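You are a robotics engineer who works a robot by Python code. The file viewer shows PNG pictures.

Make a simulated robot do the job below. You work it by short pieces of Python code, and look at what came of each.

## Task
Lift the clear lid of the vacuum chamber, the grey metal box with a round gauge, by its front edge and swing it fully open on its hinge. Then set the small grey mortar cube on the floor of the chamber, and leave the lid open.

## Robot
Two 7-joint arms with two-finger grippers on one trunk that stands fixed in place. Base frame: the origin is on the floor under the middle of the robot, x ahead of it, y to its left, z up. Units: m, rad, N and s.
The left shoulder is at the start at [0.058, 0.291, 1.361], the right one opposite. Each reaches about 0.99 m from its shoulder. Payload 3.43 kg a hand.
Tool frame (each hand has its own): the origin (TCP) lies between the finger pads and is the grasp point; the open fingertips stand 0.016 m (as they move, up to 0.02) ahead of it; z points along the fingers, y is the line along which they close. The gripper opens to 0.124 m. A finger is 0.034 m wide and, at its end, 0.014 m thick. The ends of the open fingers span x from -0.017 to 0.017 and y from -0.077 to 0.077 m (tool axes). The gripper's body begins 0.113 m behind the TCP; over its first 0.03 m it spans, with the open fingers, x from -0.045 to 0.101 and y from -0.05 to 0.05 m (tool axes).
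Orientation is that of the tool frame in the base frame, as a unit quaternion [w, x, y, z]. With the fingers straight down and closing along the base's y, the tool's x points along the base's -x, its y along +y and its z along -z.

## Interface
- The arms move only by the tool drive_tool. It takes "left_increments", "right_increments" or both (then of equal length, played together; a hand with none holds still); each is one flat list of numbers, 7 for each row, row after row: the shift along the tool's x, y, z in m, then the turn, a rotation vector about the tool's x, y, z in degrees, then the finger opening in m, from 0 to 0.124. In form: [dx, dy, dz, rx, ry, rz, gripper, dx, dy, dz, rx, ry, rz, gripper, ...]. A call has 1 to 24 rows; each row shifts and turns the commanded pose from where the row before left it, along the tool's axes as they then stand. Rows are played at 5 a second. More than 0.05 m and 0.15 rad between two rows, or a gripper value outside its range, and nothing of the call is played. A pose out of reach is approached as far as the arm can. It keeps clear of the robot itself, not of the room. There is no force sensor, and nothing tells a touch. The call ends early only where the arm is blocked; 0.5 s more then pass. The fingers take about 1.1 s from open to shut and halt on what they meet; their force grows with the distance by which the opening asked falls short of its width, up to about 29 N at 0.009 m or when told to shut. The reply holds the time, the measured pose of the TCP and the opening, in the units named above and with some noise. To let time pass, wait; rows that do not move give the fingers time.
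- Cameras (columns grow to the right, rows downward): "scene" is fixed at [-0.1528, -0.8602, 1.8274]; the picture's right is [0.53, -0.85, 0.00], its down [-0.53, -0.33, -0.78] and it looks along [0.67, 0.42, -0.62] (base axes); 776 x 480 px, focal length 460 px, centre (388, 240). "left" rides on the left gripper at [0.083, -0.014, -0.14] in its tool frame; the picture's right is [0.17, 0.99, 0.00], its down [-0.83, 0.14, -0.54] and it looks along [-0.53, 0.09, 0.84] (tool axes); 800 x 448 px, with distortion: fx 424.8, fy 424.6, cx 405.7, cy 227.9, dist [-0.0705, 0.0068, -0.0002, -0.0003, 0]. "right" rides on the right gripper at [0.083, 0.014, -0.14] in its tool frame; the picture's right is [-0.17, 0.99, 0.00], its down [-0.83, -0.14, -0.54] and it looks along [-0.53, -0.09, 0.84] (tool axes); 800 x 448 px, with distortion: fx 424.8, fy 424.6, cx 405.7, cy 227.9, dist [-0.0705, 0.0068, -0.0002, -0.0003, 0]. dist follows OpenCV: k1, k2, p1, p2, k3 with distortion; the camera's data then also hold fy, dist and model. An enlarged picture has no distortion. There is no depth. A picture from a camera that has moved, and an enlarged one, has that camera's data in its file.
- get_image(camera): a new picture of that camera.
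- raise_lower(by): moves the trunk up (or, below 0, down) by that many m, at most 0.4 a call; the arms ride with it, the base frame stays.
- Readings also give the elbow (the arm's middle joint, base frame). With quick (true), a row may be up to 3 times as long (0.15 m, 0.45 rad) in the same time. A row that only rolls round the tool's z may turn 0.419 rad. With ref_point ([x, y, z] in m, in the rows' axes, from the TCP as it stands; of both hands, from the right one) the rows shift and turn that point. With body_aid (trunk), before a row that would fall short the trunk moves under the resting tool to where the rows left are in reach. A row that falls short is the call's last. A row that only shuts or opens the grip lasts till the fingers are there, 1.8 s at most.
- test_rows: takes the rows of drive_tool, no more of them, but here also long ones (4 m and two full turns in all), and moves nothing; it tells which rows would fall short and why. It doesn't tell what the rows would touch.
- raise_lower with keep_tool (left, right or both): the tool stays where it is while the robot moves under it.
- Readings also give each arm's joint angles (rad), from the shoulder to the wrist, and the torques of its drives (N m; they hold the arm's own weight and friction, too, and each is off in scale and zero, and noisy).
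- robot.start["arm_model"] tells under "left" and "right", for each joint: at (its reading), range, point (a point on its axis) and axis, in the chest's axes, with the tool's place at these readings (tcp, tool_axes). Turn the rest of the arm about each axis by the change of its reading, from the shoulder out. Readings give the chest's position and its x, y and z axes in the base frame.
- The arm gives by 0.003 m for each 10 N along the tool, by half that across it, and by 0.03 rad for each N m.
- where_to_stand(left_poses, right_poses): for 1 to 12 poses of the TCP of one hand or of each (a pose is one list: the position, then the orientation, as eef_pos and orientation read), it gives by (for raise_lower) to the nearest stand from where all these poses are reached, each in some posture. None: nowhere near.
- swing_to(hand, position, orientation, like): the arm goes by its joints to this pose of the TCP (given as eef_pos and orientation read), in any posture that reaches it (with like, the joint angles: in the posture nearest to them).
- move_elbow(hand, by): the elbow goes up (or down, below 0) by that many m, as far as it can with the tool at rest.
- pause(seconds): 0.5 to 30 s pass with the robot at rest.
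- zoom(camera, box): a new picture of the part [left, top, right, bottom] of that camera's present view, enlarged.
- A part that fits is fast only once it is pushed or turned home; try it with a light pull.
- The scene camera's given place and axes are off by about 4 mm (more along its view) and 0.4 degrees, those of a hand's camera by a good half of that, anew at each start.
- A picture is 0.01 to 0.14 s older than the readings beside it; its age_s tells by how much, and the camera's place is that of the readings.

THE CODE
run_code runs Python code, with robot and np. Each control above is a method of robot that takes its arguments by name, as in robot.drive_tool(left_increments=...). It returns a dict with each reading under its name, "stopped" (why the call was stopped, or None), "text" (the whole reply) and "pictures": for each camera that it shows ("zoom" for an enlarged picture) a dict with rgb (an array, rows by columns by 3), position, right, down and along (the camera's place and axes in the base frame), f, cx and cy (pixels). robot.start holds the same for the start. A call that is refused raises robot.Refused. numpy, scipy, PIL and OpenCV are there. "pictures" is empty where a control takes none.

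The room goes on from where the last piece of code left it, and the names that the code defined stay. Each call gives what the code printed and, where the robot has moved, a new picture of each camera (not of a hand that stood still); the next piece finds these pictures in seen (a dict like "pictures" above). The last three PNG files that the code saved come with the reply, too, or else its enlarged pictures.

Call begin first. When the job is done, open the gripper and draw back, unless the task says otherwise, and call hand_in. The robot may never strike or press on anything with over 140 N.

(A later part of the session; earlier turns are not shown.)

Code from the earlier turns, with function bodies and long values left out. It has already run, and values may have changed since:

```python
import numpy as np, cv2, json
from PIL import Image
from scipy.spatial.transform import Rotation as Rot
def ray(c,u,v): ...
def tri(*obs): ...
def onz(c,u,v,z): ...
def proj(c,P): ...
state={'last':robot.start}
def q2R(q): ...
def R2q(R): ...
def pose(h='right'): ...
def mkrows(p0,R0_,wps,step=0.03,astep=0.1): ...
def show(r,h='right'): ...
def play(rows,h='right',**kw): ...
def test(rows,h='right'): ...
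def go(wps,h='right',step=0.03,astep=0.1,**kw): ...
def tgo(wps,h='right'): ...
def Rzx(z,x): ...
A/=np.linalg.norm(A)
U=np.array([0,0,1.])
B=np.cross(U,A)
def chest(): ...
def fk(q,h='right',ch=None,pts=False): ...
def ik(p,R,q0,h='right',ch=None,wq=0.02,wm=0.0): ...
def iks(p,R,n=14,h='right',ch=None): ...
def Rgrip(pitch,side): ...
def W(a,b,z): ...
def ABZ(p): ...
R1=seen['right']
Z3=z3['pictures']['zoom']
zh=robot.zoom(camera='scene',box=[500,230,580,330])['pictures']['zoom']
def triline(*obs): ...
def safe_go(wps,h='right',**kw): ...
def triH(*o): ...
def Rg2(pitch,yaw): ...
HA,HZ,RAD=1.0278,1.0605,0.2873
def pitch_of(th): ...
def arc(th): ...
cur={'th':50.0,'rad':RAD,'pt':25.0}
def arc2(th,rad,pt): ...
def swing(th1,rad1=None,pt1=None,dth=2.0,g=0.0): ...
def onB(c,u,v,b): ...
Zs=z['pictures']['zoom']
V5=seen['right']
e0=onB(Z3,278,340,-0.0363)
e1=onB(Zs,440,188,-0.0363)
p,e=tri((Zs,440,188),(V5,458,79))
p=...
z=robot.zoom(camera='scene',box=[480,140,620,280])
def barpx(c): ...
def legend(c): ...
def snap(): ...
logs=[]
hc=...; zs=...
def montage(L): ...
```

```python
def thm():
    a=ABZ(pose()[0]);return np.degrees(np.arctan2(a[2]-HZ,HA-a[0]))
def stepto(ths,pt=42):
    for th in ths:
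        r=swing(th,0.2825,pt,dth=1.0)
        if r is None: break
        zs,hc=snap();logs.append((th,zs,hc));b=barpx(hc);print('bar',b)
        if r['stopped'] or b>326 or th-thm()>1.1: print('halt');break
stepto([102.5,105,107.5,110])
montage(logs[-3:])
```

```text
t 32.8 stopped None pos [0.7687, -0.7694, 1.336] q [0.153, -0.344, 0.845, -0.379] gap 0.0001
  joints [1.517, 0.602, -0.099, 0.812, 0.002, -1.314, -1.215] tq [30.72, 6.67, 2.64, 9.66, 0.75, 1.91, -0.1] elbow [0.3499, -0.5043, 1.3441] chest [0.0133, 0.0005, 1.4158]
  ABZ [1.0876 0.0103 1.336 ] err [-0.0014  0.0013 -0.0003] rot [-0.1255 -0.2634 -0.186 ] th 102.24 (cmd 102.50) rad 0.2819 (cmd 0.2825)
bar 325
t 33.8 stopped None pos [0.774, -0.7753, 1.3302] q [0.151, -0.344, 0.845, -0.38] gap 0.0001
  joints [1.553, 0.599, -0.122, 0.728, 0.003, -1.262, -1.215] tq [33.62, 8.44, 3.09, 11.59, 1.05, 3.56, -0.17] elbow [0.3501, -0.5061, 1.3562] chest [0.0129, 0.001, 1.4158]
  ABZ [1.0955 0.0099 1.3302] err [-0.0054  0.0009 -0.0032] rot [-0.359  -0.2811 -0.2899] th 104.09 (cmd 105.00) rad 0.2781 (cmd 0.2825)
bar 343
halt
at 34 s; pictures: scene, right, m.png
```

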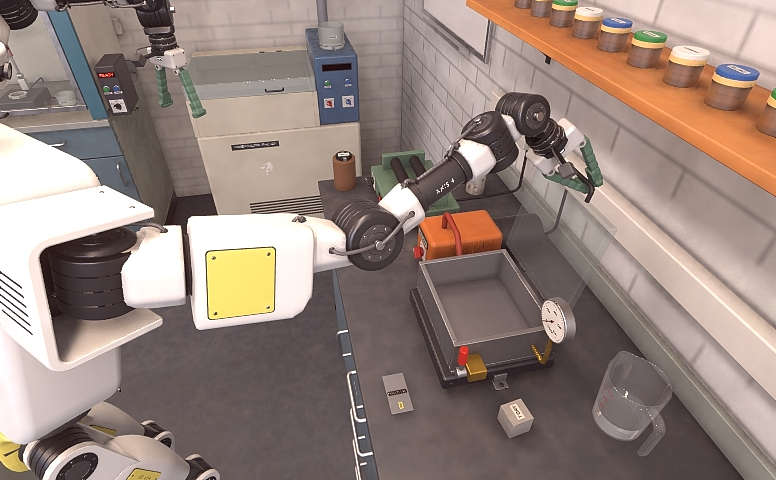

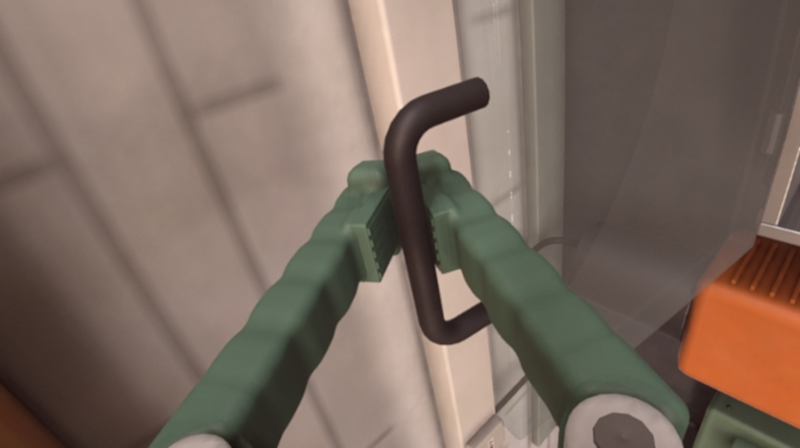

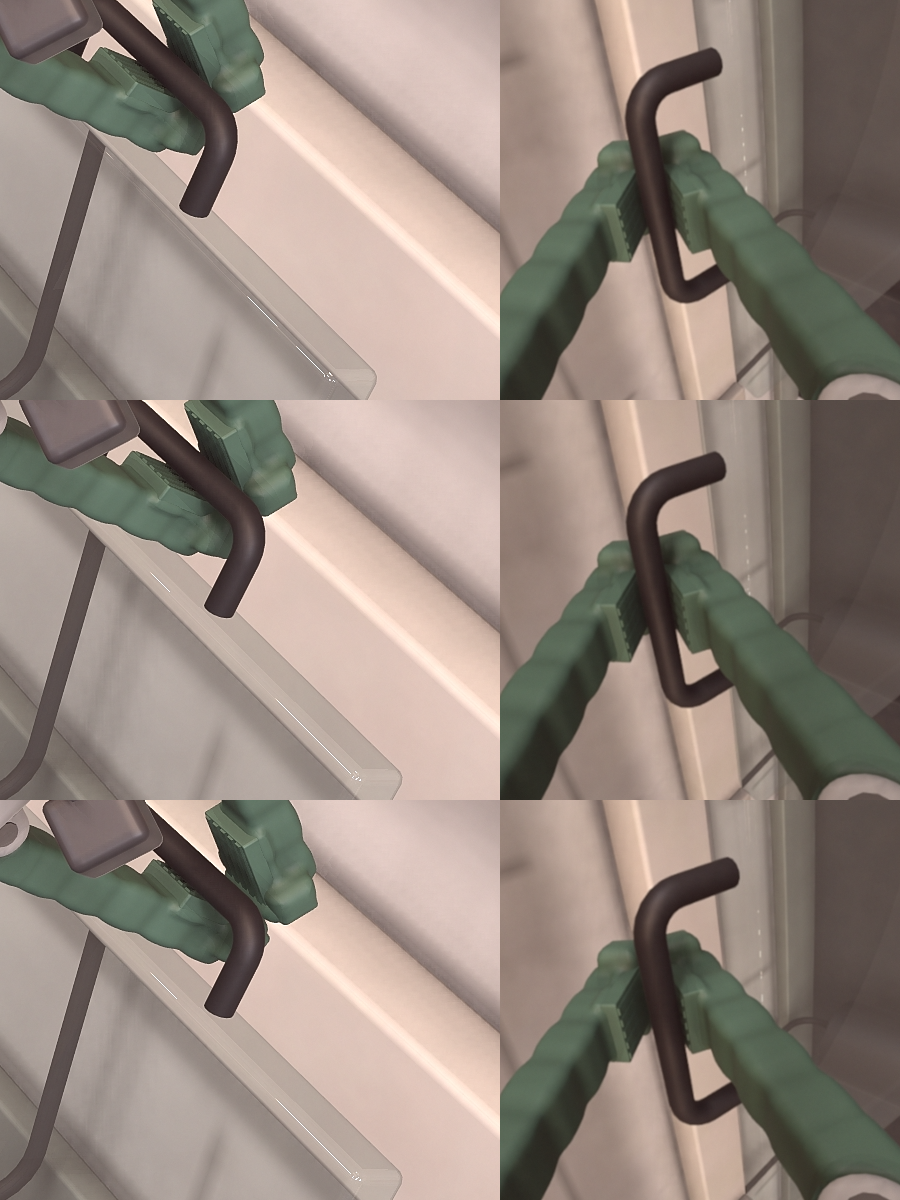

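```python
def angle_from(zs,u,v):
    e=onB(zs,u,v,-0.0363);return e,np.degrees(np.arctan2(e[2]-1.0571,1.0254-e[0]))
print(angle_from(logs[-3][1],194+150,212+40));print(angle_from(logs[-1][1],220+150,212+40))
r=swing(103,0.2825,42,dth=1.0)
zs,hc=snap();logs.append((103,zs,hc));print(barpx(hc))
r=play([[0,0,0,0,0,0,0.04],[0,0,0,0,0,0,0.04]])
r=robot.pause(seconds=1.0);state['last']=r
zs,hc=snap();logs.append((103,zs,hc))
montage(logs[-3:])
```

```text
(array([ 1.059 , -0.0363,  1.3106]), np.float64(97.55562500746225))
(array([ 1.0692, -0.0363,  1.3091]), np.float64(99.84800207425755))
t 34.6 stopped None pos [0.7706, -0.7736, 1.3329] q [0.154, -0.343, 0.846, -0.378] gap 0.0001
  joints [1.529, 0.6, -0.103, 0.784, 0.0, -1.295, -1.213] tq [32.9, 5.61, 2.86, 12.08, 0.58, 1.84, -0.13] elbow [0.3499, -0.507, 1.3494] chest [0.0144, -0.0001, 1.4169]
  ABZ [1.0919 0.0087 1.3329] err [ 0.0005 -0.0003 -0.0029] rot [ 0.0718 -0.1805 -0.2616] th 103.24 (cmd 103.00) rad 0.2798 (cmd 0.2825)
338
t 35.5 stopped None pos [0.7712, -0.7731, 1.3416] q [0.156, -0.343, 0.844, -0.381] gap 0.0381
  joints [1.539, 0.602, -0.106, 0.782, -0.002, -1.293, -1.215] tq [21.32, 2.74, 1.75, 4.47, -0.09, -1.65, 0.04] elbow [0.3504, -0.5071, 1.3548] chest [0.0134, 0.0018, 1.4154]
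at 37 s; pictures: scene, right, m.png
```

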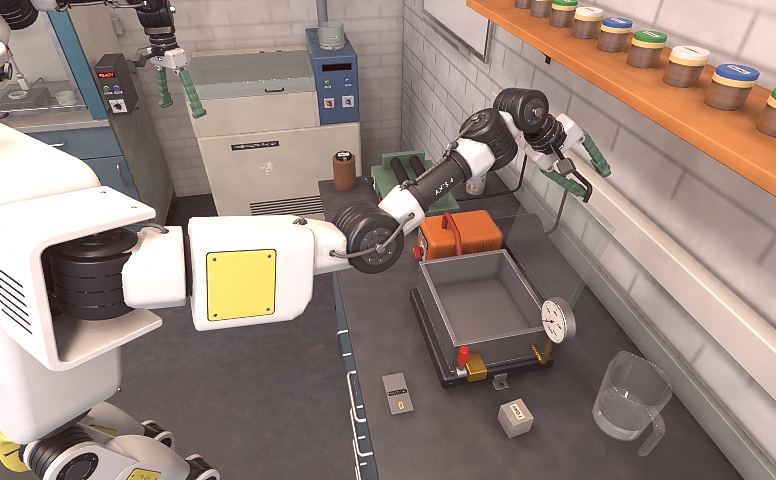

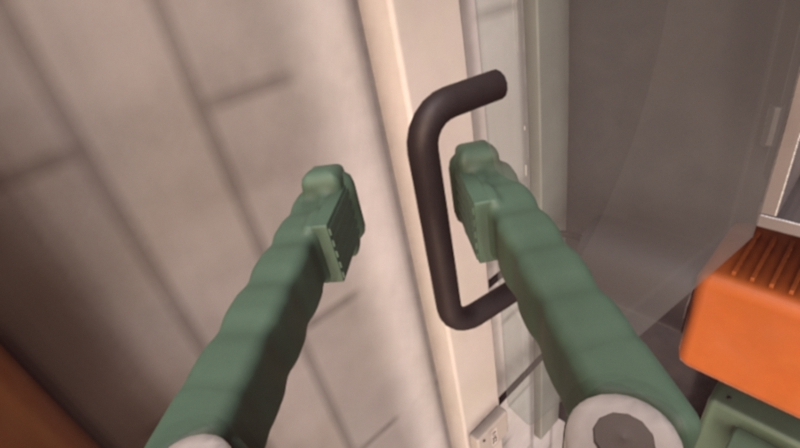

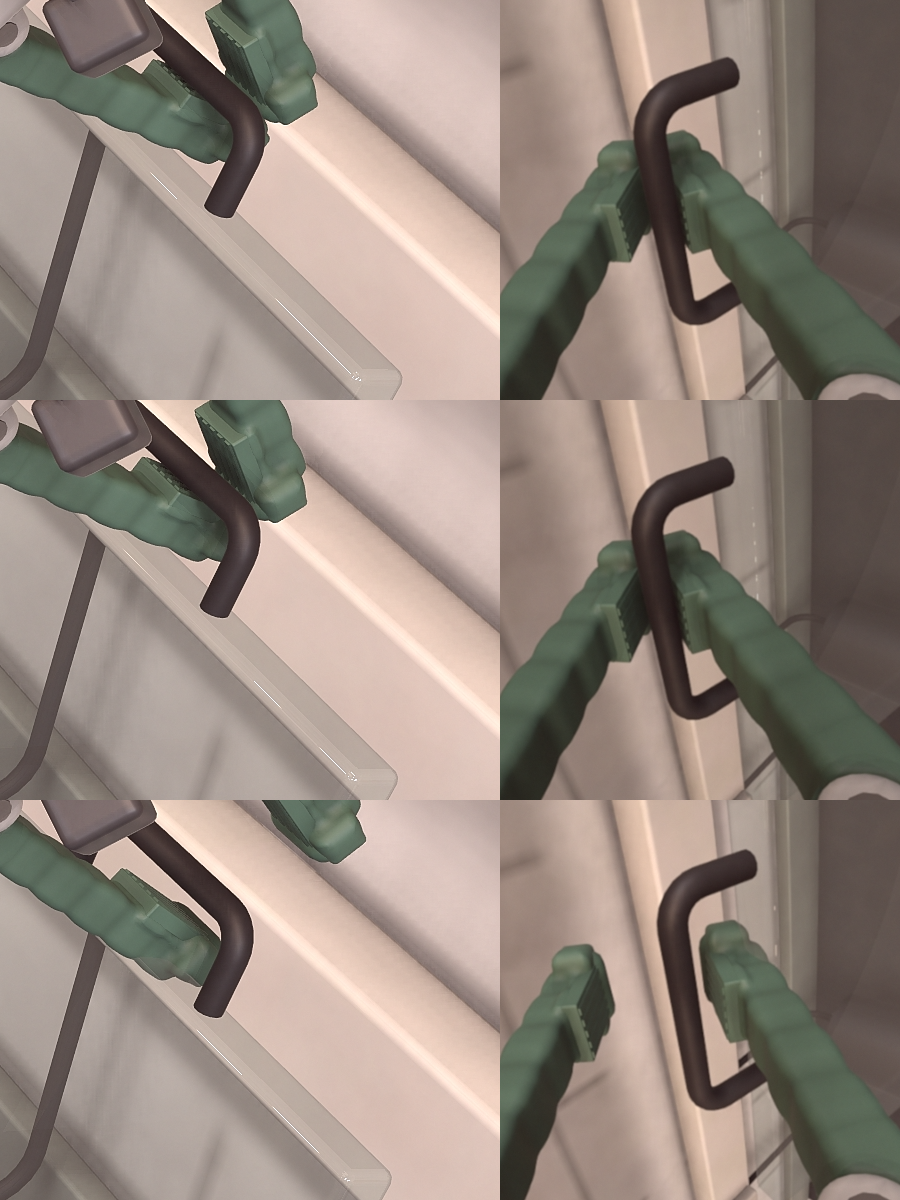

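```python
r=play([[0,0,0,0,0,0,0.022],[0,0,0,0,0,0,0.022]])
zs,hc=snap();logs.append((103,zs,hc))
r=play([[0,0,-0.005,0,0,0,0.022]]*3)
zs,hc=snap();logs.append((103,zs,hc))
montage(logs[-3:])
```

```text
t 37.9 stopped None pos [0.7696, -0.7721, 1.3356] q [0.151, -0.345, 0.846, -0.378] gap 0.022
  joints [1.534, 0.602, -0.108, 0.782, -0.002, -1.3, -1.215] tq [28.0, 4.27, 2.36, 7.88, 0.36, 0.7, -0.08] elbow [0.3523, -0.5077, 1.351] chest [0.0138, 0.0015, 1.4152]
t 39.1 stopped None pos [0.7613, -0.7644, 1.3446] q [0.151, -0.345, 0.846, -0.378] gap 0.0224
  joints [1.503, 0.606, -0.091, 0.866, -0.005, -1.36, -1.211] tq [28.62, 5.2, 2.39, 8.1, 0.47, 0.91, -0.06] elbow [0.344, -0.5063, 1.3432] chest [0.0143, -0.0004, 1.4155]
at 39 s; pictures: scene, right, m.png
```

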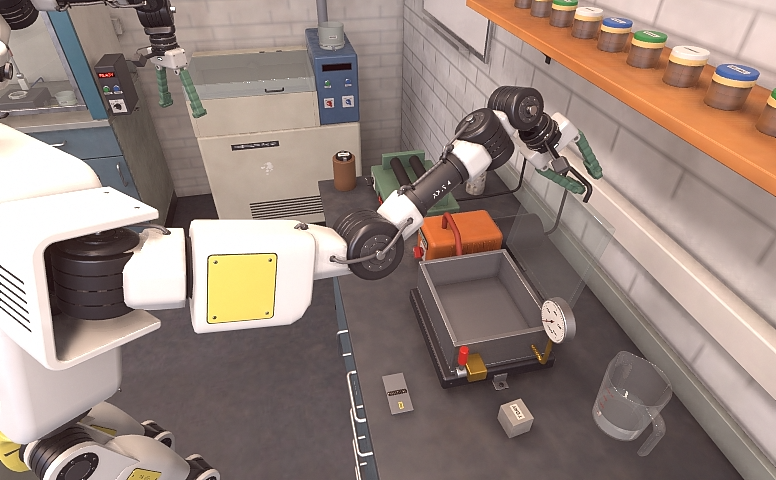

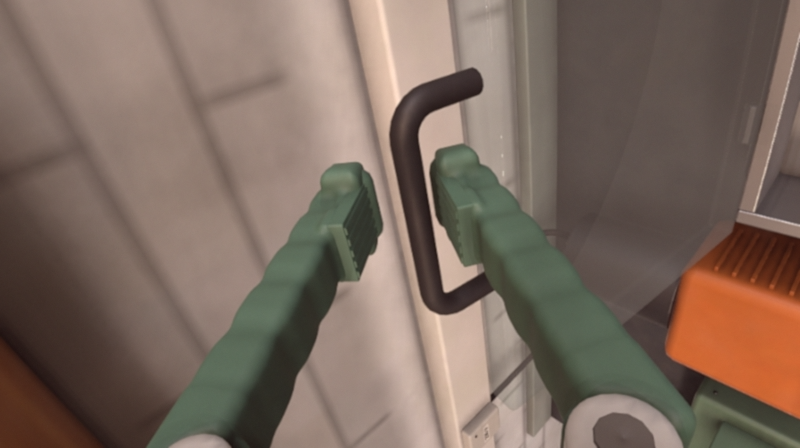

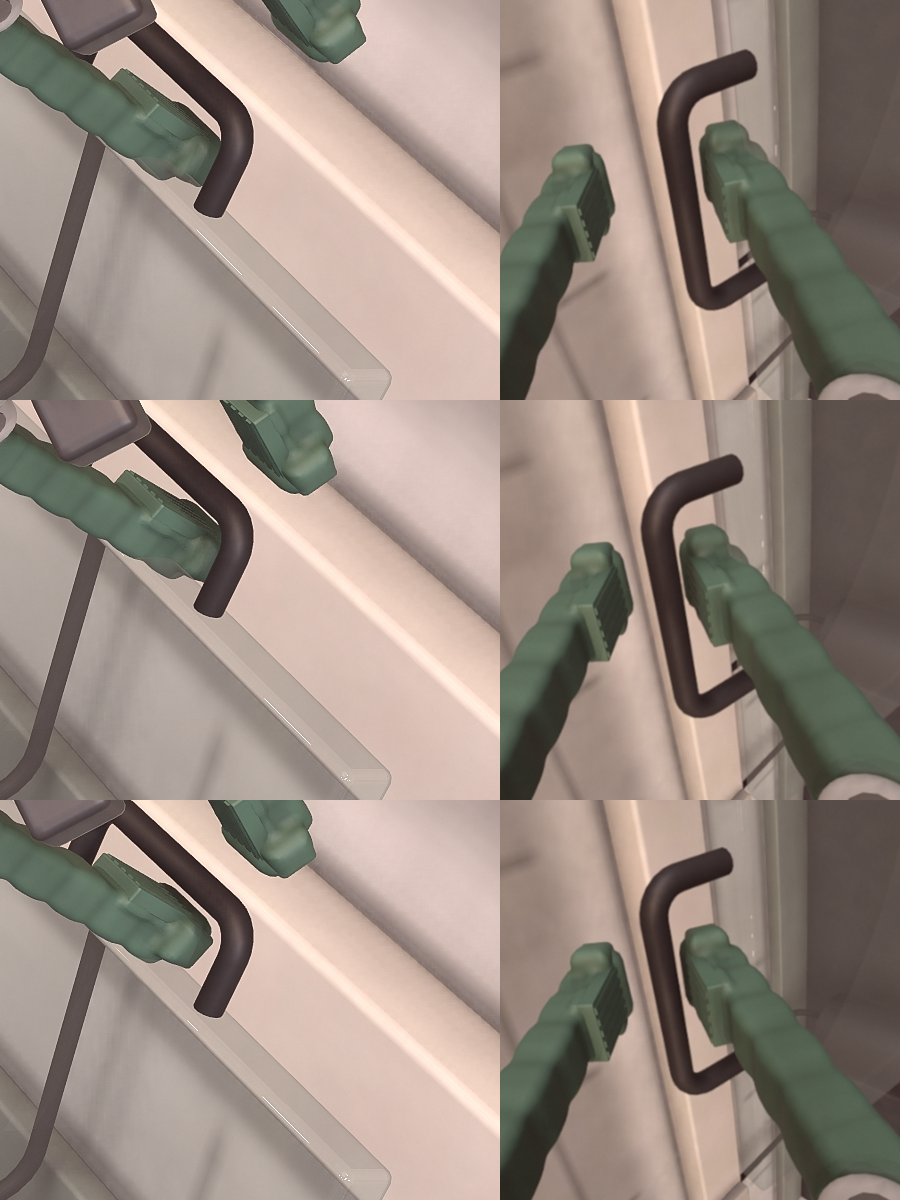

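```python
def legx(zs):
    g=zs['rgb'].astype(float).mean(2)[236:244,300:520]<95
    return round(float(np.where(g)[1].mean()+300),1)
print([(l[0],legx(l[1])) for l in logs[1:]])
r=play([[0,0,-0.01,0,0,0,0.022]]*5)
def lidpt(th,rad,off):
    t=np.radians(th);e=np.array([-np.cos(t),np.sin(t)]);n=np.array([np.sin(t),np.cos(t)])
    a,z=np.array([HA,HZ])+rad*e+off*n;return W(a,0.009,z)
Rp=Rgrip(22,-1)
r=safe_go([(lidpt(99,0.29,-0.065),Rgrip(30,-1),0.0),(lidpt(99,0.238,-0.05),Rp,0.0)],step=0.012,astep=0.05)
zs,hc=snap();print(legx(zs))
z=robot.zoom(camera='scene',box=[500,140,640,280])
```

```text
[(97, 314.5), (100, 347.9), (102.5, 373.3), (105, 373.3), (103, 368.9), (103, 362.5), (103, 362.5), (103, 362.5)]
t 40.5 stopped None pos [0.7346, -0.7363, 1.377] q [0.152, -0.345, 0.845, -0.379] gap 0.0224
  joints [1.452, 0.607, -0.061, 1.079, -0.012, -1.527, -1.204] tq [27.33, 5.73, 2.89, 7.28, 0.42, 0.82, -0.02] elbow [0.3414, -0.5105, 1.3271] chest [0.014, -0.0002, 1.4155]
TEST: every row is in reach
t 42.9 stopped None pos [0.7193, -0.7194, 1.3043] q [0.213, -0.312, 0.769, -0.516] gap 0.0002
  joints [0.986, 0.7, -0.127, 1.475, 0.229, -1.243, -1.094] tq [23.6, 11.59, 6.48, 6.53, 0.72, 1.12, -0.07] elbow [0.2576, -0.5346, 1.2137] chest [0.0141, -0.0005, 1.416]
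  err [ 0.0018 -0.0005  0.0009] [ 0.3289 -0.1277 -0.0493]
362.5
at 43 s; pictures: scene, right, 095_zoom.png, 097_zoom.png
```

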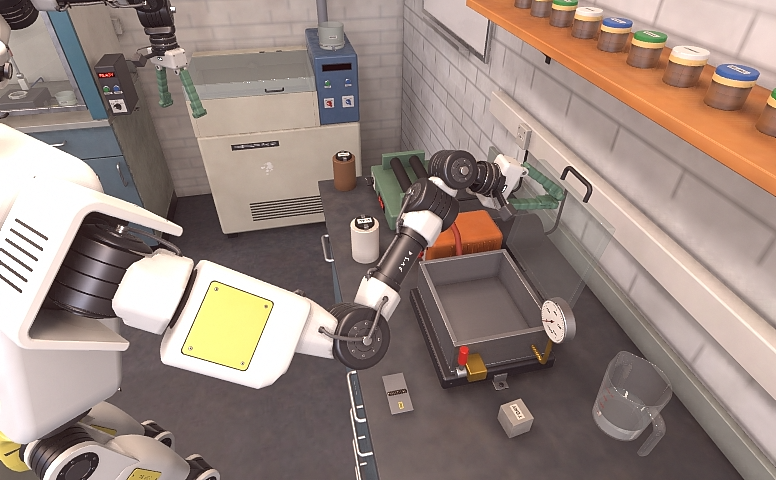

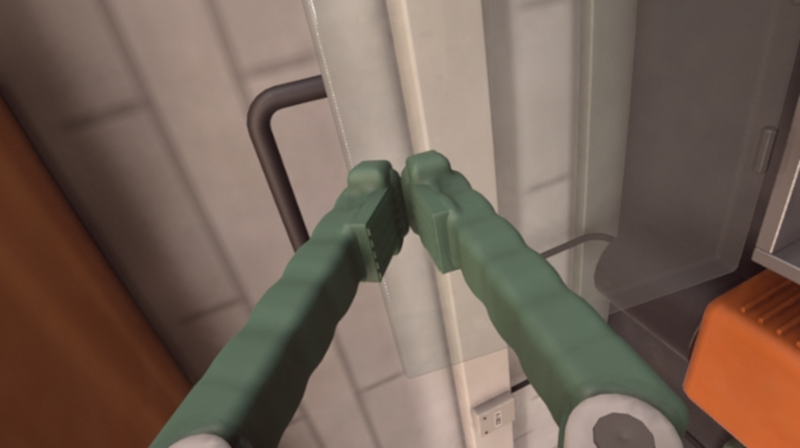

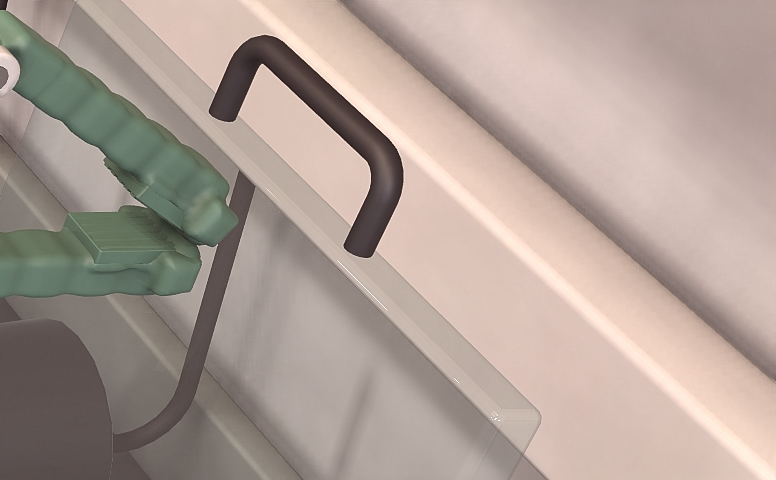

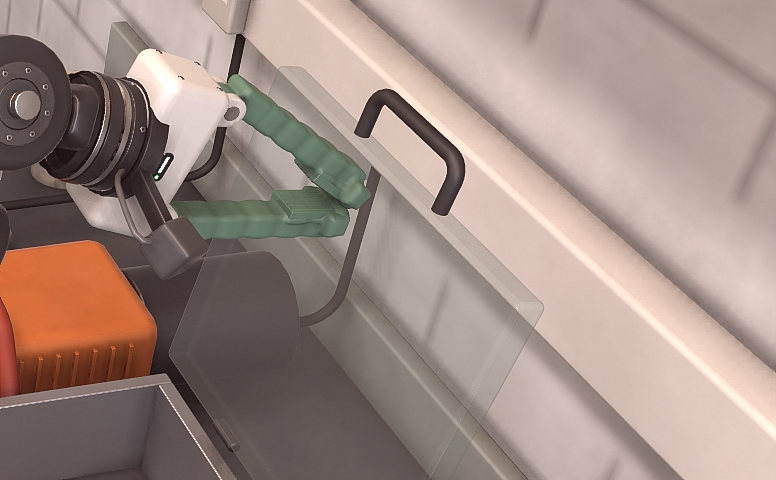

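```python
n=A*np.sin(np.radians(99.5))+U*np.cos(np.radians(99.5));nt=Rp.T@n
p_start=pose()[0];trav=0.012
def push(d):
    r=robot.drive_tool(right_increments=[*map(float,nt*d),0,0,0,0.0]);state['last']=r;return r
push(0.006);push(0.006)
prev=362.5;still=0
for i in range(12):
    r=push(0.002);trav+=0.002
    zs=robot.zoom(camera='scene',box=[540,160,640,240])['pictures']['zoom'];x=legx(zs)
    print(round(trav,3),round(float((pose()[0]-p_start)@n),4),x,r['right_joint torques'],r['stopped'])
    if x>368 and abs(x-prev)<1.5: still+=1
    else: still=0
    prev=x
    if still>=2 or r['stopped']: break
```

```text
0.014 0.0145 362.5 [23.72, 11.4, 6.6, 7.04, 0.68, 1.11, -0.09] None
0.016 0.0157 362.5 [23.69, 11.32, 6.63, 7.1, 0.68, 1.12, -0.09] None
0.018 0.0189 362.5 [23.85, 11.26, 6.55, 7.1, 0.7, 1.1, -0.07] None
0.02 0.0193 363.0 [24.96, 12.14, 7.1, 6.98, 0.91, 1.49, -0.09] None
0.022 0.0215 367.9 [25.33, 11.82, 6.72, 7.32, 0.79, 1.75, -0.05] None
0.024 0.0209 371.5 [24.59, 11.77, 6.29, 6.36, 0.96, 1.4, -0.02] None
0.026 0.0216 373.3 [25.61, 12.7, 7.39, 6.46, 0.98, 1.88, -0.07] None
0.028 0.0223 373.3 [25.6, 12.44, 6.83, 6.04, 0.99, 2.15, -0.01] None
0.03 0.0224 373.3 [25.95, 13.06, 7.62, 5.95, 0.99, 2.63, -0.07] None
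at 49 s; pictures: scene, right, 114_zoom.png, 116_zoom.png, 118_zoom.png
```

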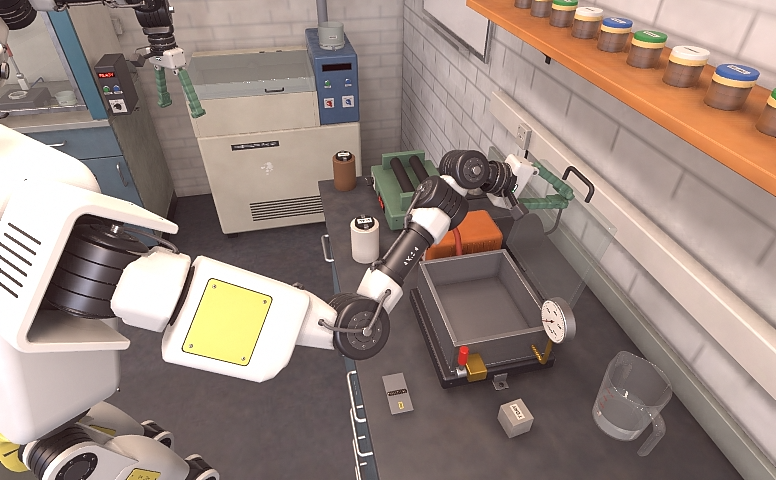

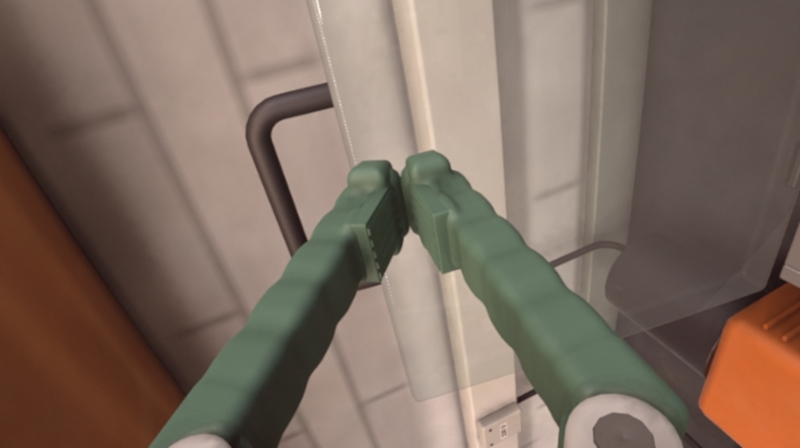

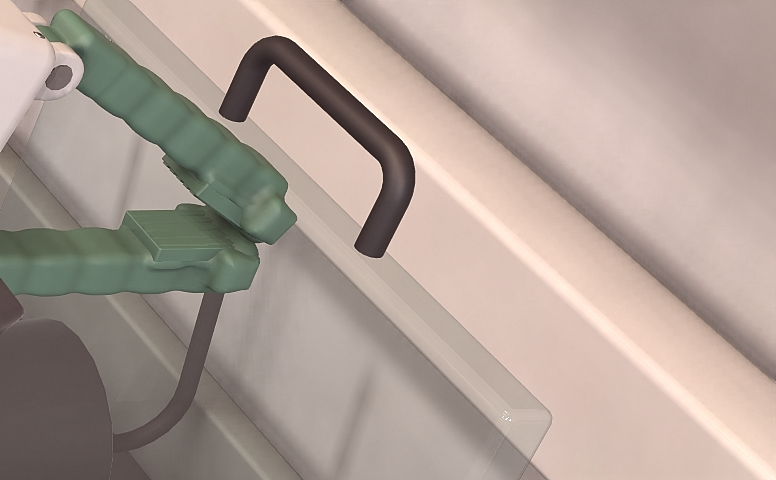

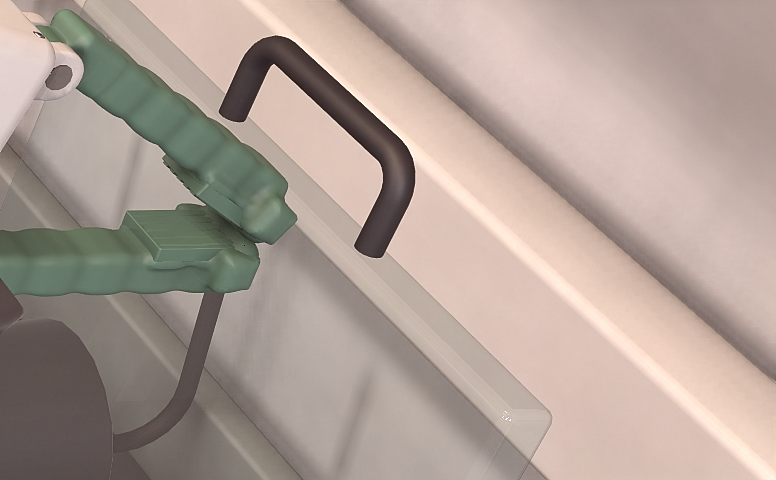

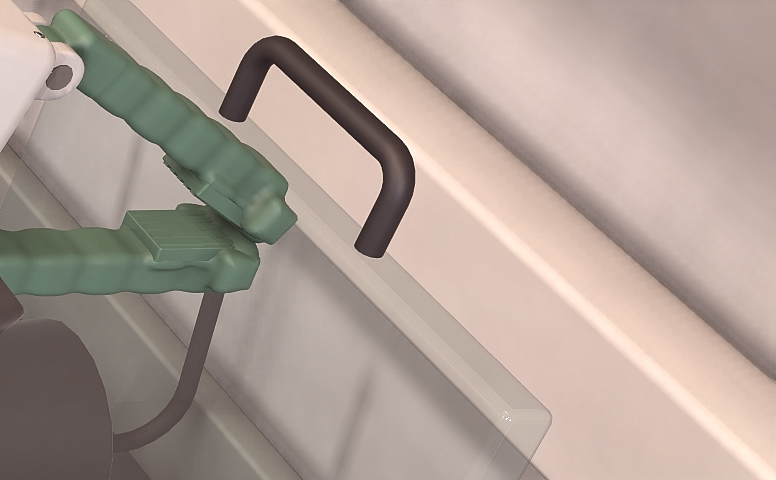

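```python
r=play([[*map(float,-nt*0.01),0,0,0,0.0]]*3+[[*map(float,-nt*0.025),0,0,0,0.0]]*3)
zs=robot.zoom(camera='scene',box=[540,160,640,240])['pictures']['zoom'];print(legx(zs))
zq=robot.zoom(camera='scene',box=[475,385,555,450])['pictures']['zoom']
zo=robot.zoom(camera='scene',box=[400,235,600,410])['pictures']['zoom']
```

```text
t 50.8 stopped None pos [0.6655, -0.6677, 1.3184] q [0.213, -0.313, 0.769, -0.515] gap 0.0002
  joints [0.88, 0.785, -0.183, 1.763, 0.305, -1.45, -1.037] tq [20.52, 12.42, 8.53, 5.68, 0.64, 0.92, -0.08] elbow [0.2198, -0.5587, 1.2074] chest [0.0148, 0.0004, 1.4168]
373.3
at 51 s; pictures: scene, right, 121_zoom.png, 122_zoom.png, 123_zoom.png
```

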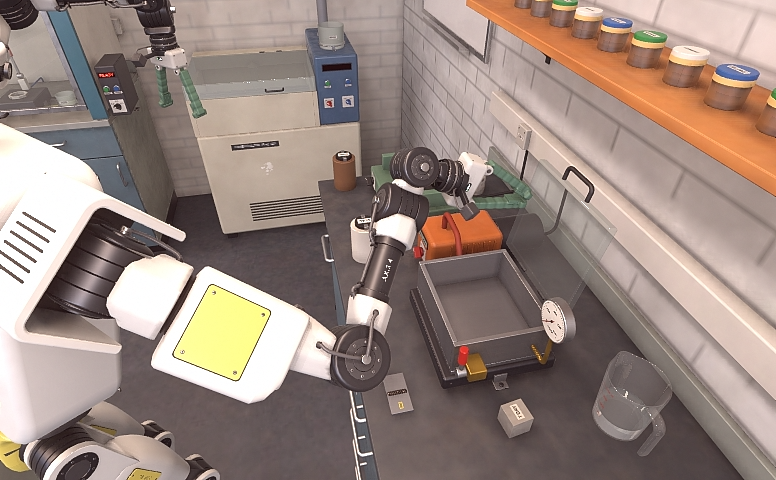

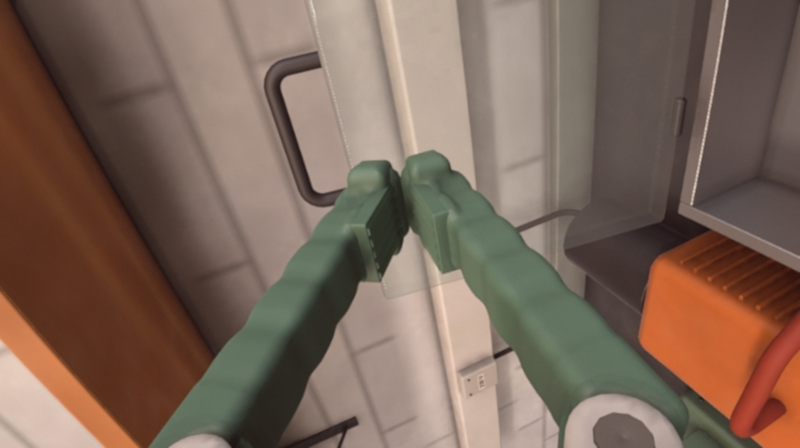

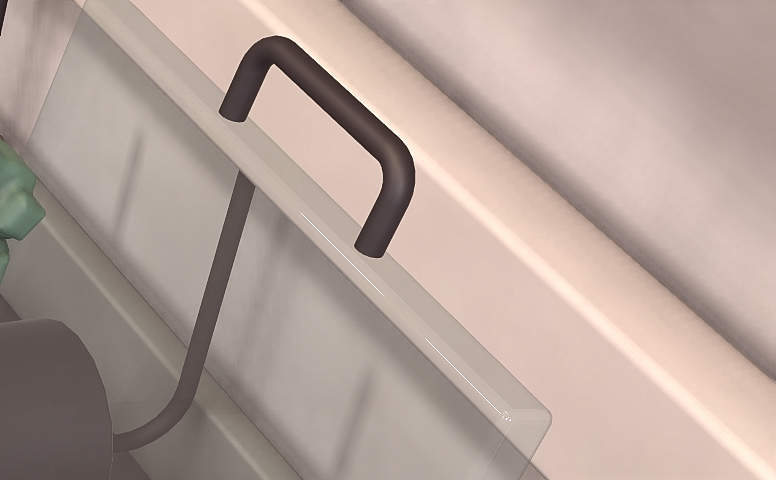

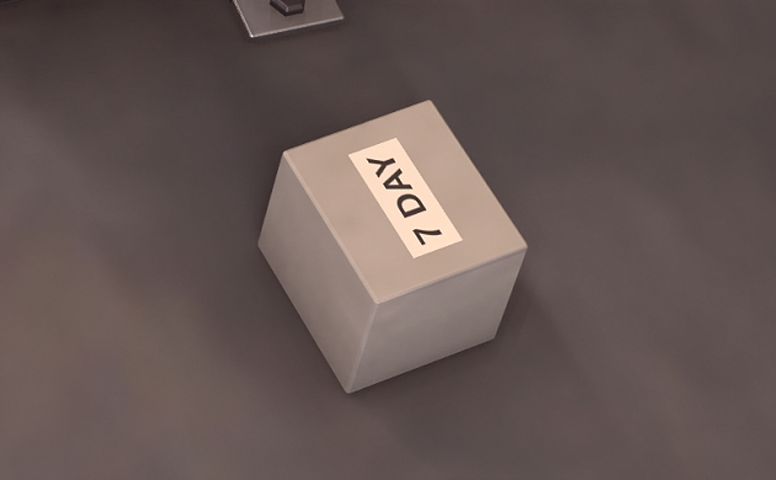

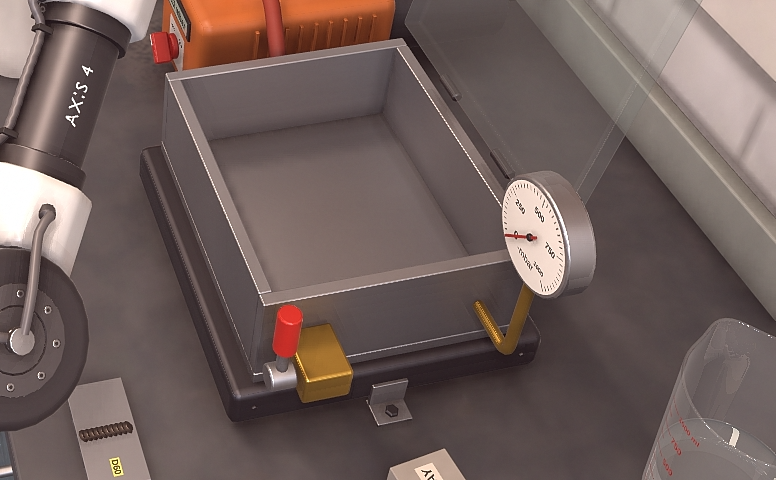

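```python
top=[(283,152),(430,100),(528,247),(379,304)]
T=np.array([ABZ(onz(zq,u,v,0.95)) for u,v in top]);print(T,T.mean(0));print([np.linalg.norm(T[i]-T[(i+1)%4]).round(4) for i in range(4)],np.degrees(np.arctan2(*(T[1]-T[0]+T[2]-T[3])[[1,0]])))
print('bottom',[ABZ(onz(zq,u,v,0.90)) for u,v in [(258,244),(349,393),(494,339)]])
p,e=tri((zo,289,313),(R1,235,173));print('valve top',ABZ(p),e)
# floor height from the vertical inner corner
c=ABZ(onz(zo,395,46,1.049));print('inner corner',c, onB(zo,383,114,c[1]))
print('gauge rim',[onB(zo,u,v,b) for u,v,b in [(529,237,-0.1807)]])
def Rd(pitch,yaw):
    Rz=Rot.from_rotvec(U*np.radians(yaw)).as_matrix()
    z=A*np.cos(np.radians(pitch))-U*np.sin(np.radians(pitch))
    return Rz@Rzx(z,-A*np.sin(np.radians(pitch))-U*np.cos(np.radians(pitch)))
q0=np.array(state['last']['right_joint angles']);q0[6]-=1.2
for nm,p,R in [('pick90',W(0.887,-0.248,0.93),Rd(90,-5)),('pick75',W(0.887,-0.248,0.93),Rd(75,-5)),('up75',W(0.86,-0.248,1.13),Rd(75,-5)),('up90',W(0.86,-0.248,1.13),Rd(90,-5)),('over75',W(0.88,0.0,1.13),Rd(75,0)),('place75',W(0.91,0.01,0.99),Rd(75,0)),('place90',W(0.90,0.01,0.99),Rd(90,0))]:
    q,ep,er,mar=ik(p,R,q0,wq=0.005,wm=0.03);P=fk(q,pts=True)[2];print(nm,q.round(2),round(ep,4),round(er,3),round(mar,2),ABZ(P[3]),ABZ(P[4]))
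```

```text
[[ 0.8573 -0.2295  0.95  ]
 [ 0.9057 -0.2231  0.95  ]
 [ 0.9123 -0.2718  0.95  ]
 [ 0.8644 -0.2786  0.95  ]] [ 0.8849 -0.2508  0.95  ]
[np.float64(0.0488), np.float64(0.0491), np.float64(0.0484), np.float64(0.0496)] 7.886725054105414
bottom [array([ 0.8579, -0.2287,  0.9   ]), array([ 0.865 , -0.2773,  0.9   ]), array([ 0.9126, -0.2711,  0.9   ])]
valve top [ 0.7864 -0.1552  1.0579] [0.0056, 0.0056]
inner corner [1.0038 0.1364 1.049 ] [1.0056 0.1364 0.9595]
gauge rim [array([ 0.9552, -0.1807,  1.1363])]
pick90 [ 1.06  0.63  0.58  0.55  0.95 -1.5  -0.88] 0.0 0.0 0.5 [ 0.5684 -0.1772  1.2235] [ 0.8418 -0.1818  1.1804]
pick75 [ 0.79  0.45  0.71  1.09  0.89 -1.48 -0.84] 0.0 0.0 0.52 [ 0.5    -0.1706  1.1347] [ 0.7756 -0.1786  1.1595]
up75 [ 0.76  0.55  0.76  1.56  0.   -2.01 -0.03] 0.0092 0.023 0.0 [ 0.512  -0.209   1.1483] [ 0.7382 -0.2354  1.3057]
up90 [ 0.97  0.7   0.63  1.09  0.   -2.01 -0.02] 0.0474 0.041 0.0 [ 0.5622 -0.2153  1.2161] [ 0.8196 -0.2435  1.3138]
over75 [ 1.    0.44  0.21  1.37  0.2  -1.97  0.18] 0.0 0.0 0.04 [ 0.5349 -0.1142  1.1822] [ 0.7541 -0.0133  1.3177]
place75 [ 1.08  0.32  0.21  0.89  0.93 -1.5  -0.51] 0.0 0.0 0.5 [ 0.5256 -0.0626  1.1906] [0.7777 0.0494 1.2136]
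place90 [ 1.32  0.39  0.22  0.44  0.75 -1.56 -0.4 ] 0.0 0.0 0.41 [ 0.5684 -0.0536  1.2713] [0.826  0.0415 1.2361]
at 51 s; pictures: none, as the robot has not moved
```

```python
def pathcheck(path,q,ch=None):
    out=[];mm=9;me=0
    for p,R in path:
        q,ep,er,mar=ik(p,R,q,ch=ch,wq=0.01,wm=0.03);out.append(q);mm=min(mm,mar);me=max(me,ep)
    return out,mm,me
for nm,Rf in [('x=-A 80',Rd(80,8)),('x=-B 90',Rd(90,98))]:
    print(nm,ABZ(Rf[:,0]))
    path=[(W(0.885,-0.251,1.12),Rf),(W(0.885,-0.251,1.02),Rf),(W(0.885,-0.251,0.925),Rf),(W(0.885,-0.251,1.02),Rf),(W(0.87,-0.251,1.12),Rf),(W(0.87,-0.12,1.12),Rf),(W(0.89,0.01,1.12),Rf),(W(0.90,0.01,0.985),Rf)]
    for q,mar in iks(*path[0],12):
        o,mm,me=pathcheck(path,q);print('  ',q.round(2),round(mar,2),'path',round(mm,2),round(me,4),'elbow',ABZ(fk(q,pts=True)[2][3]),'\n       pick',o[2].round(2),'place',o[-1].round(2))
```

```text
x=-A 80 [-0.9752 -0.1371 -0.1736]
   [ 2.12  0.5   1.87  1.17  1.16  0.27 -2.64] 0.3 path 0.28 0.0 elbow [ 0.6004 -0.1063  1.4994] 
       pick [ 1.57  0.54  1.89  0.83  1.16 -0.16 -2.31] place [ 1.75  0.24  1.96  0.72  1.1   0.17 -1.96]
   [-0.39  1.99  0.09  1.23 -0.96  0.4   2.23] 0.51 path 0.0 0.0002 elbow [ 0.5662 -0.3372  1.5213] 
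       pick [-1.09  2.05  0.22  1.08 -0.39  0.41  2.52] place [-1.15  2.47  0.44  0.93 -0.63  0.5   2.76]
   [-0.77  2.56 -0.97  1.28  0.71  0.51 -2.95] 0.0 path 0.0 0.0216 elbow [ 0.5871 -0.1479  1.5588] 
       pick [-1.15  2.41 -0.56  1.11  0.49  0.35 -3.  ] place [-1.1   2.57 -0.08  0.97  0.04  0.62 -3.  ]
   [2.6  0.72 2.48 1.35 0.14 0.61 2.96] 0.04 path 0.0 0.0978 elbow [ 0.5726 -0.2145  1.5892] 
       pick [2.15 0.79 2.57 1.3  0.41 0.26 3.  ] place [2.28 0.46 2.57 1.49 0.47 0.14 3.  ]
x=-B 90 [ 0.1392 -0.9903 -0.    ]
   [-0.61  2.23 -0.16  1.06 -0.64  0.85  0.86] 0.34 path 0.0 0.0124 elbow [ 0.5879 -0.255   1.5392] 
       pick [-1.15  2.22 -0.06  0.94 -0.09  0.71  1.25] place [-1.15  2.57  0.13  0.83 -0.31  0.83  1.44]
   [ 2.2   1.09 -2.36  0.71 -1.41  0.45  0.24] 0.06 path 0.0 0.0037 elbow [ 0.6021 -0.2738  1.4637] 
       pick [ 1.56  0.97 -2.11  0.45 -1.04  0.58  0.33] place [ 1.72  0.51 -2.57  0.31 -0.94  0.91  0.83]
   [-0.63  2.19 -0.04  1.02 -0.8   0.81  0.74] 0.38 path 0.0 0.0124 elbow [ 0.5899 -0.2626  1.5284] 
       pick [-1.15  2.22 -0.06  0.94 -0.09  0.71  1.25] place [-1.15  2.57  0.13  0.83 -0.31  0.83  1.44]
at 51 s; pictures: none, as the robot has not moved
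```

```python
r=safe_go([(W(0.78,-0.08,1.30),Rgrip(22,-1),0.085)],step=0.03)
qa=np.array(state['last']['right_joint angles'])
pt_=W(0.76,-0.20,1.26);Rt=Rd(80,8)
qb,ep,er,mar=ik(pt_,Rt,np.array([2.12,0.5,1.87,1.17,1.16,0.27,-2.64]),wq=0.005,wm=0.03);print(qb,ep,er,mar)
for s in np.linspace(0,1,9):
    p,R,P=fk(qa+(qb-qa)*s,pts=True);print(ABZ(p),ABZ(P[3]),ABZ(P[5]))
```

```text
TEST: every row is in reach
t 52.8 stopped None pos [0.4929, -0.6094, 1.2985] q [0.211, -0.314, 0.766, -0.519] gap 0.0855
  joints [0.319, 1.1, -0.009, 2.368, 0.476, -1.709, -0.84] tq [10.81, 16.15, 9.05, 2.98, 0.69, 0.8, -0.09] elbow [0.0769, -0.6368, 1.2442] chest [0.0149, -0.0009, 1.415]
  err [ 0.004   0.0036 -0.0015] [-0.2333 -0.0136  0.0431]
[ 2.4563  0.1162  1.7014  1.7787  1.1672  0.4029 -2.8956] 2.9717107120319444e-05 0.0001347169992094374 0.10635489842292678
[ 0.7821 -0.0765  1.2979] [ 0.508  -0.3885  1.2379] [ 0.5546 -0.0763  1.3887]
[ 0.8248 -0.1122  1.5049] [ 0.5319 -0.3352  1.2223] [ 0.5804 -0.1241  1.4935]
[ 0.8047 -0.2503  1.6599] [ 0.559  -0.2734  1.2266] [ 0.584  -0.2065  1.563 ]
[ 0.7506 -0.4324  1.6951] [ 0.5842 -0.2083  1.2534] [ 0.5805 -0.2973  1.5819]
[ 0.7056 -0.5755  1.6044] [ 0.6016 -0.1455  1.3025] [ 0.5861 -0.3676  1.5547]
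[ 0.6982 -0.6154  1.4443] [ 0.606  -0.0905  1.3714] [ 0.6102 -0.3948  1.5042]
[ 0.7254 -0.5373  1.2989] [ 0.5926 -0.0482  1.4546] [ 0.6508 -0.3703  1.4619]
[ 0.7572 -0.3778  1.2323] [ 0.5582 -0.0222  1.5444] [ 0.6938 -0.3009  1.4561]
[ 0.76 -0.2   1.26] [ 0.5018 -0.014   1.6313] [ 0.7179 -0.2059  1.5012]
at 53 s; pictures: scene, right
```

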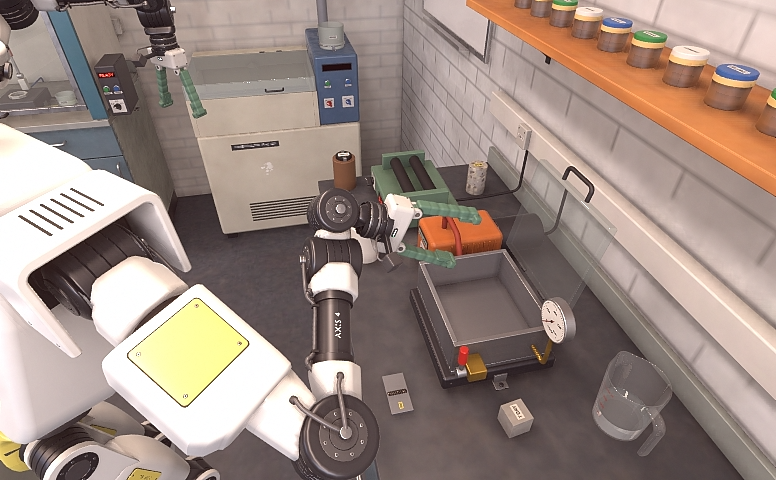

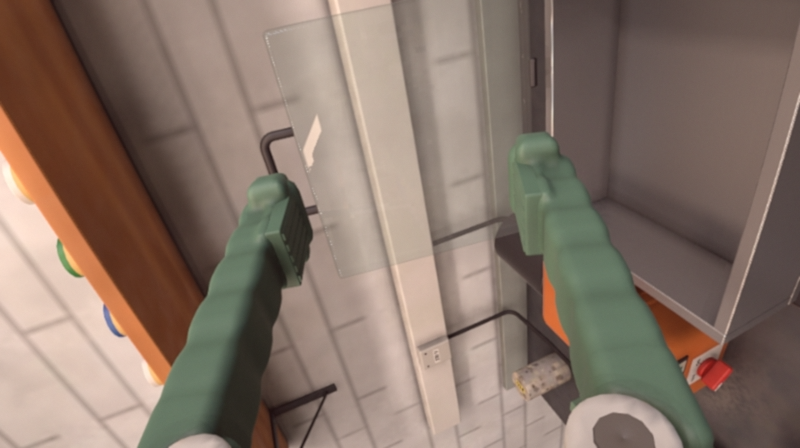

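```python
pt_=W(0.77,-0.24,1.30);Rt=Rd(80,8)
qb,ep,er,mar=ik(pt_,Rt,np.array([2.12,0.5,1.87,1.17,1.16,0.27,-2.64]),wq=0.005,wm=0.03);print(qb,ep,er,mar)
try:
    r=robot.swing_to(hand='right',position=pt_.tolist(),orientation=R2q(Rt),like=qb.tolist());state['last']=r;print(r['text'])
except robot.Refused as e: print('refused',e)
```

```text
[ 2.5381  0.1946  1.6407  1.6797  1.1963  0.5016 -2.9057] 3.0291662701835545e-05 0.00013763101700015634 0.09626987968561362
refused it found no way there; nothing moved
at 53 s; pictures: scene
```

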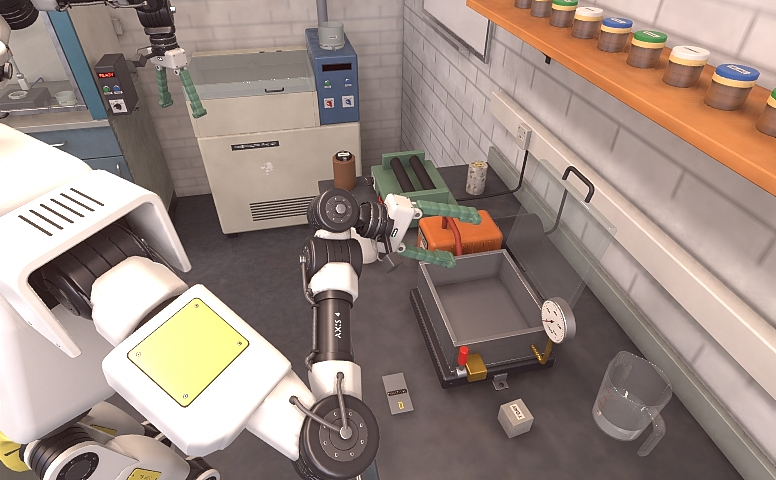

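```python
cb=W(0.885,-0.251,0.93)
wp=[(W(0.80,-0.22,1.19),Rd(40,8),0.085),(W(0.82,-0.255,1.08),Rd(58,8),0.085),(cb-0.08*Rd(75,8)[:,2],Rd(75,8),0.085),(cb,Rd(75,8),0.085),(cb+0.05*U,Rd(75,8),0.085),
    (W(0.865,-0.251,1.12),Rd(55,8),0.085),(W(0.88,0.01,1.12),Rd(55,8),0.085),(W(0.915,0.01,1.07),Rd(75,8),0.085),(W(0.915,0.01,0.99),Rd(75,8),0.085)]
t=tgo(wp)
q=np.array(state['last']['right_joint angles'])
for p,R,g in wp:
    q,ep,er,mar=ik(p,R,q,wq=0.01,wm=0.03);P=fk(q,pts=True)[2];print(q.round(2),round(ep,4),round(mar,2),'elb',ABZ(P[3]).round(3),'j5',ABZ(P[4]).round(3),'cam',ABZ(p+R@[0.083,0.014,-0.14]).round(3),'corner',ABZ(p+R@[0.101,0,-0.113]).round(3))
```

```text
every row is in reach
[ 0.54  0.31  0.79  2.19  0.69 -1.8  -0.78] 0.0 0.21 elb [ 0.418 -0.19   1.072] j5 [ 0.585 -0.195  1.293] cam [ 0.639 -0.228  1.216] corner [ 0.65  -0.241  1.185]
[ 0.57  0.31  0.91  1.89  0.4  -1.81 -0.68] 0.0 0.2 elb [ 0.425 -0.185  1.075] j5 [ 0.643 -0.23   1.239] cam [ 0.675 -0.261  1.155] corner [ 0.676 -0.275  1.122]
[ 0.66  0.46  0.81  1.43  0.27 -1.8  -0.5 ] 0.0 0.21 elb [ 0.477 -0.205  1.113] j5 [ 0.735 -0.234  1.209] cam [ 0.747 -0.256  1.121] corner [ 0.739 -0.272  1.09 ]
[ 0.7   0.43  0.84  1.21  0.29 -1.57 -0.56] 0.0 0.44 elb [ 0.479 -0.19   1.113] j5 [ 0.751 -0.226  1.149] cam [ 0.768 -0.253  1.044] corner [ 0.759 -0.269  1.013]
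[ 0.7   0.47  0.8   1.3   0.3  -1.69 -0.54] 0.0 0.32 elb [ 0.487 -0.198  1.12 ] j5 [ 0.753 -0.228  1.19 ] cam [ 0.768 -0.253  1.094] corner [ 0.759 -0.269  1.063]
[ 0.7   0.36  0.94  1.8   0.21 -1.77 -0.56] 0.0 0.23 elb [ 0.465 -0.17   1.102] j5 [ 0.675 -0.235  1.269] cam [ 0.716 -0.258  1.187] corner [ 0.719 -0.272  1.155]
[ 0.77  0.39  0.21  1.67  0.3  -1.69  0.05] 0.0 0.32 elb [ 0.483 -0.144  1.119] j5 [ 0.682 -0.022  1.267] cam [0.731 0.003 1.187] corner [ 0.734 -0.011  1.155]
[ 1.03  0.41  0.26  1.16  0.21 -1.76 -0.01] 0.0 0.25 elb [ 0.535 -0.1    1.183] j5 [ 0.78  -0.008  1.272] cam [0.798 0.008 1.184] corner [ 0.789 -0.008  1.153]
[ 0.97  0.36  0.3   1.05  0.27 -1.58 -0.07] 0.0 0.42 elb [ 0.517 -0.096  1.163] j5 [ 0.775 -0.004  1.205] cam [0.798 0.008 1.104] corner [ 0.789 -0.008  1.073]
at 53 s; pictures: scene
```

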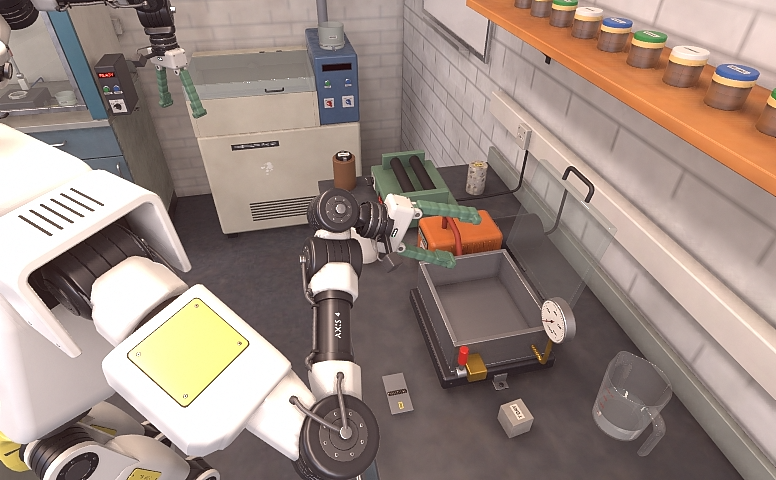

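```python
r=safe_go(wp[:1],step=0.025,astep=0.1)
C1=robot.get_image(camera='right')['pictures']['right']
r=safe_go([(W(0.825,-0.257,1.07),Rd(60,8),0.09)],step=0.02,astep=0.07)
Image.fromarray(C1['rgb']).save('c1.png')
```

```text
TEST: every row is in reach
t 56.5 stopped None pos [0.4022, -0.7276, 1.1892] q [0.403, 0.291, 0.857, -0.134] gap 0.0855
  joints [0.414, 0.482, 0.634, 2.166, 1.117, -1.836, -0.935] tq [9.54, 15.27, 2.79, 5.85, -0.64, 0.64, -0.03] elbow [0.1113, -0.4868, 1.0899] chest [0.0144, -0.001, 1.4151]
  err [-0.0008 -0.0023 -0.0008] [ 0.0539 -0.3886  0.1871]
TEST: every row is in reach
t 58.4 stopped None pos [0.3933, -0.7675, 1.0705] q [0.241, 0.311, 0.915, -0.085] gap 0.0904
  joints [0.456, 0.503, 0.656, 1.785, 1.045, -1.887, -0.997] tq [11.21, 16.83, 2.92, 7.51, -0.25, 0.45, -0.02] elbow [0.1254, -0.4942, 1.0933] chest [0.0146, -0.001, 1.4148]
  err [-0.0007  0.0015  0.0005] [-0.026   0.497  -0.0643]
at 58 s; pictures: scene, right, c1.png
```

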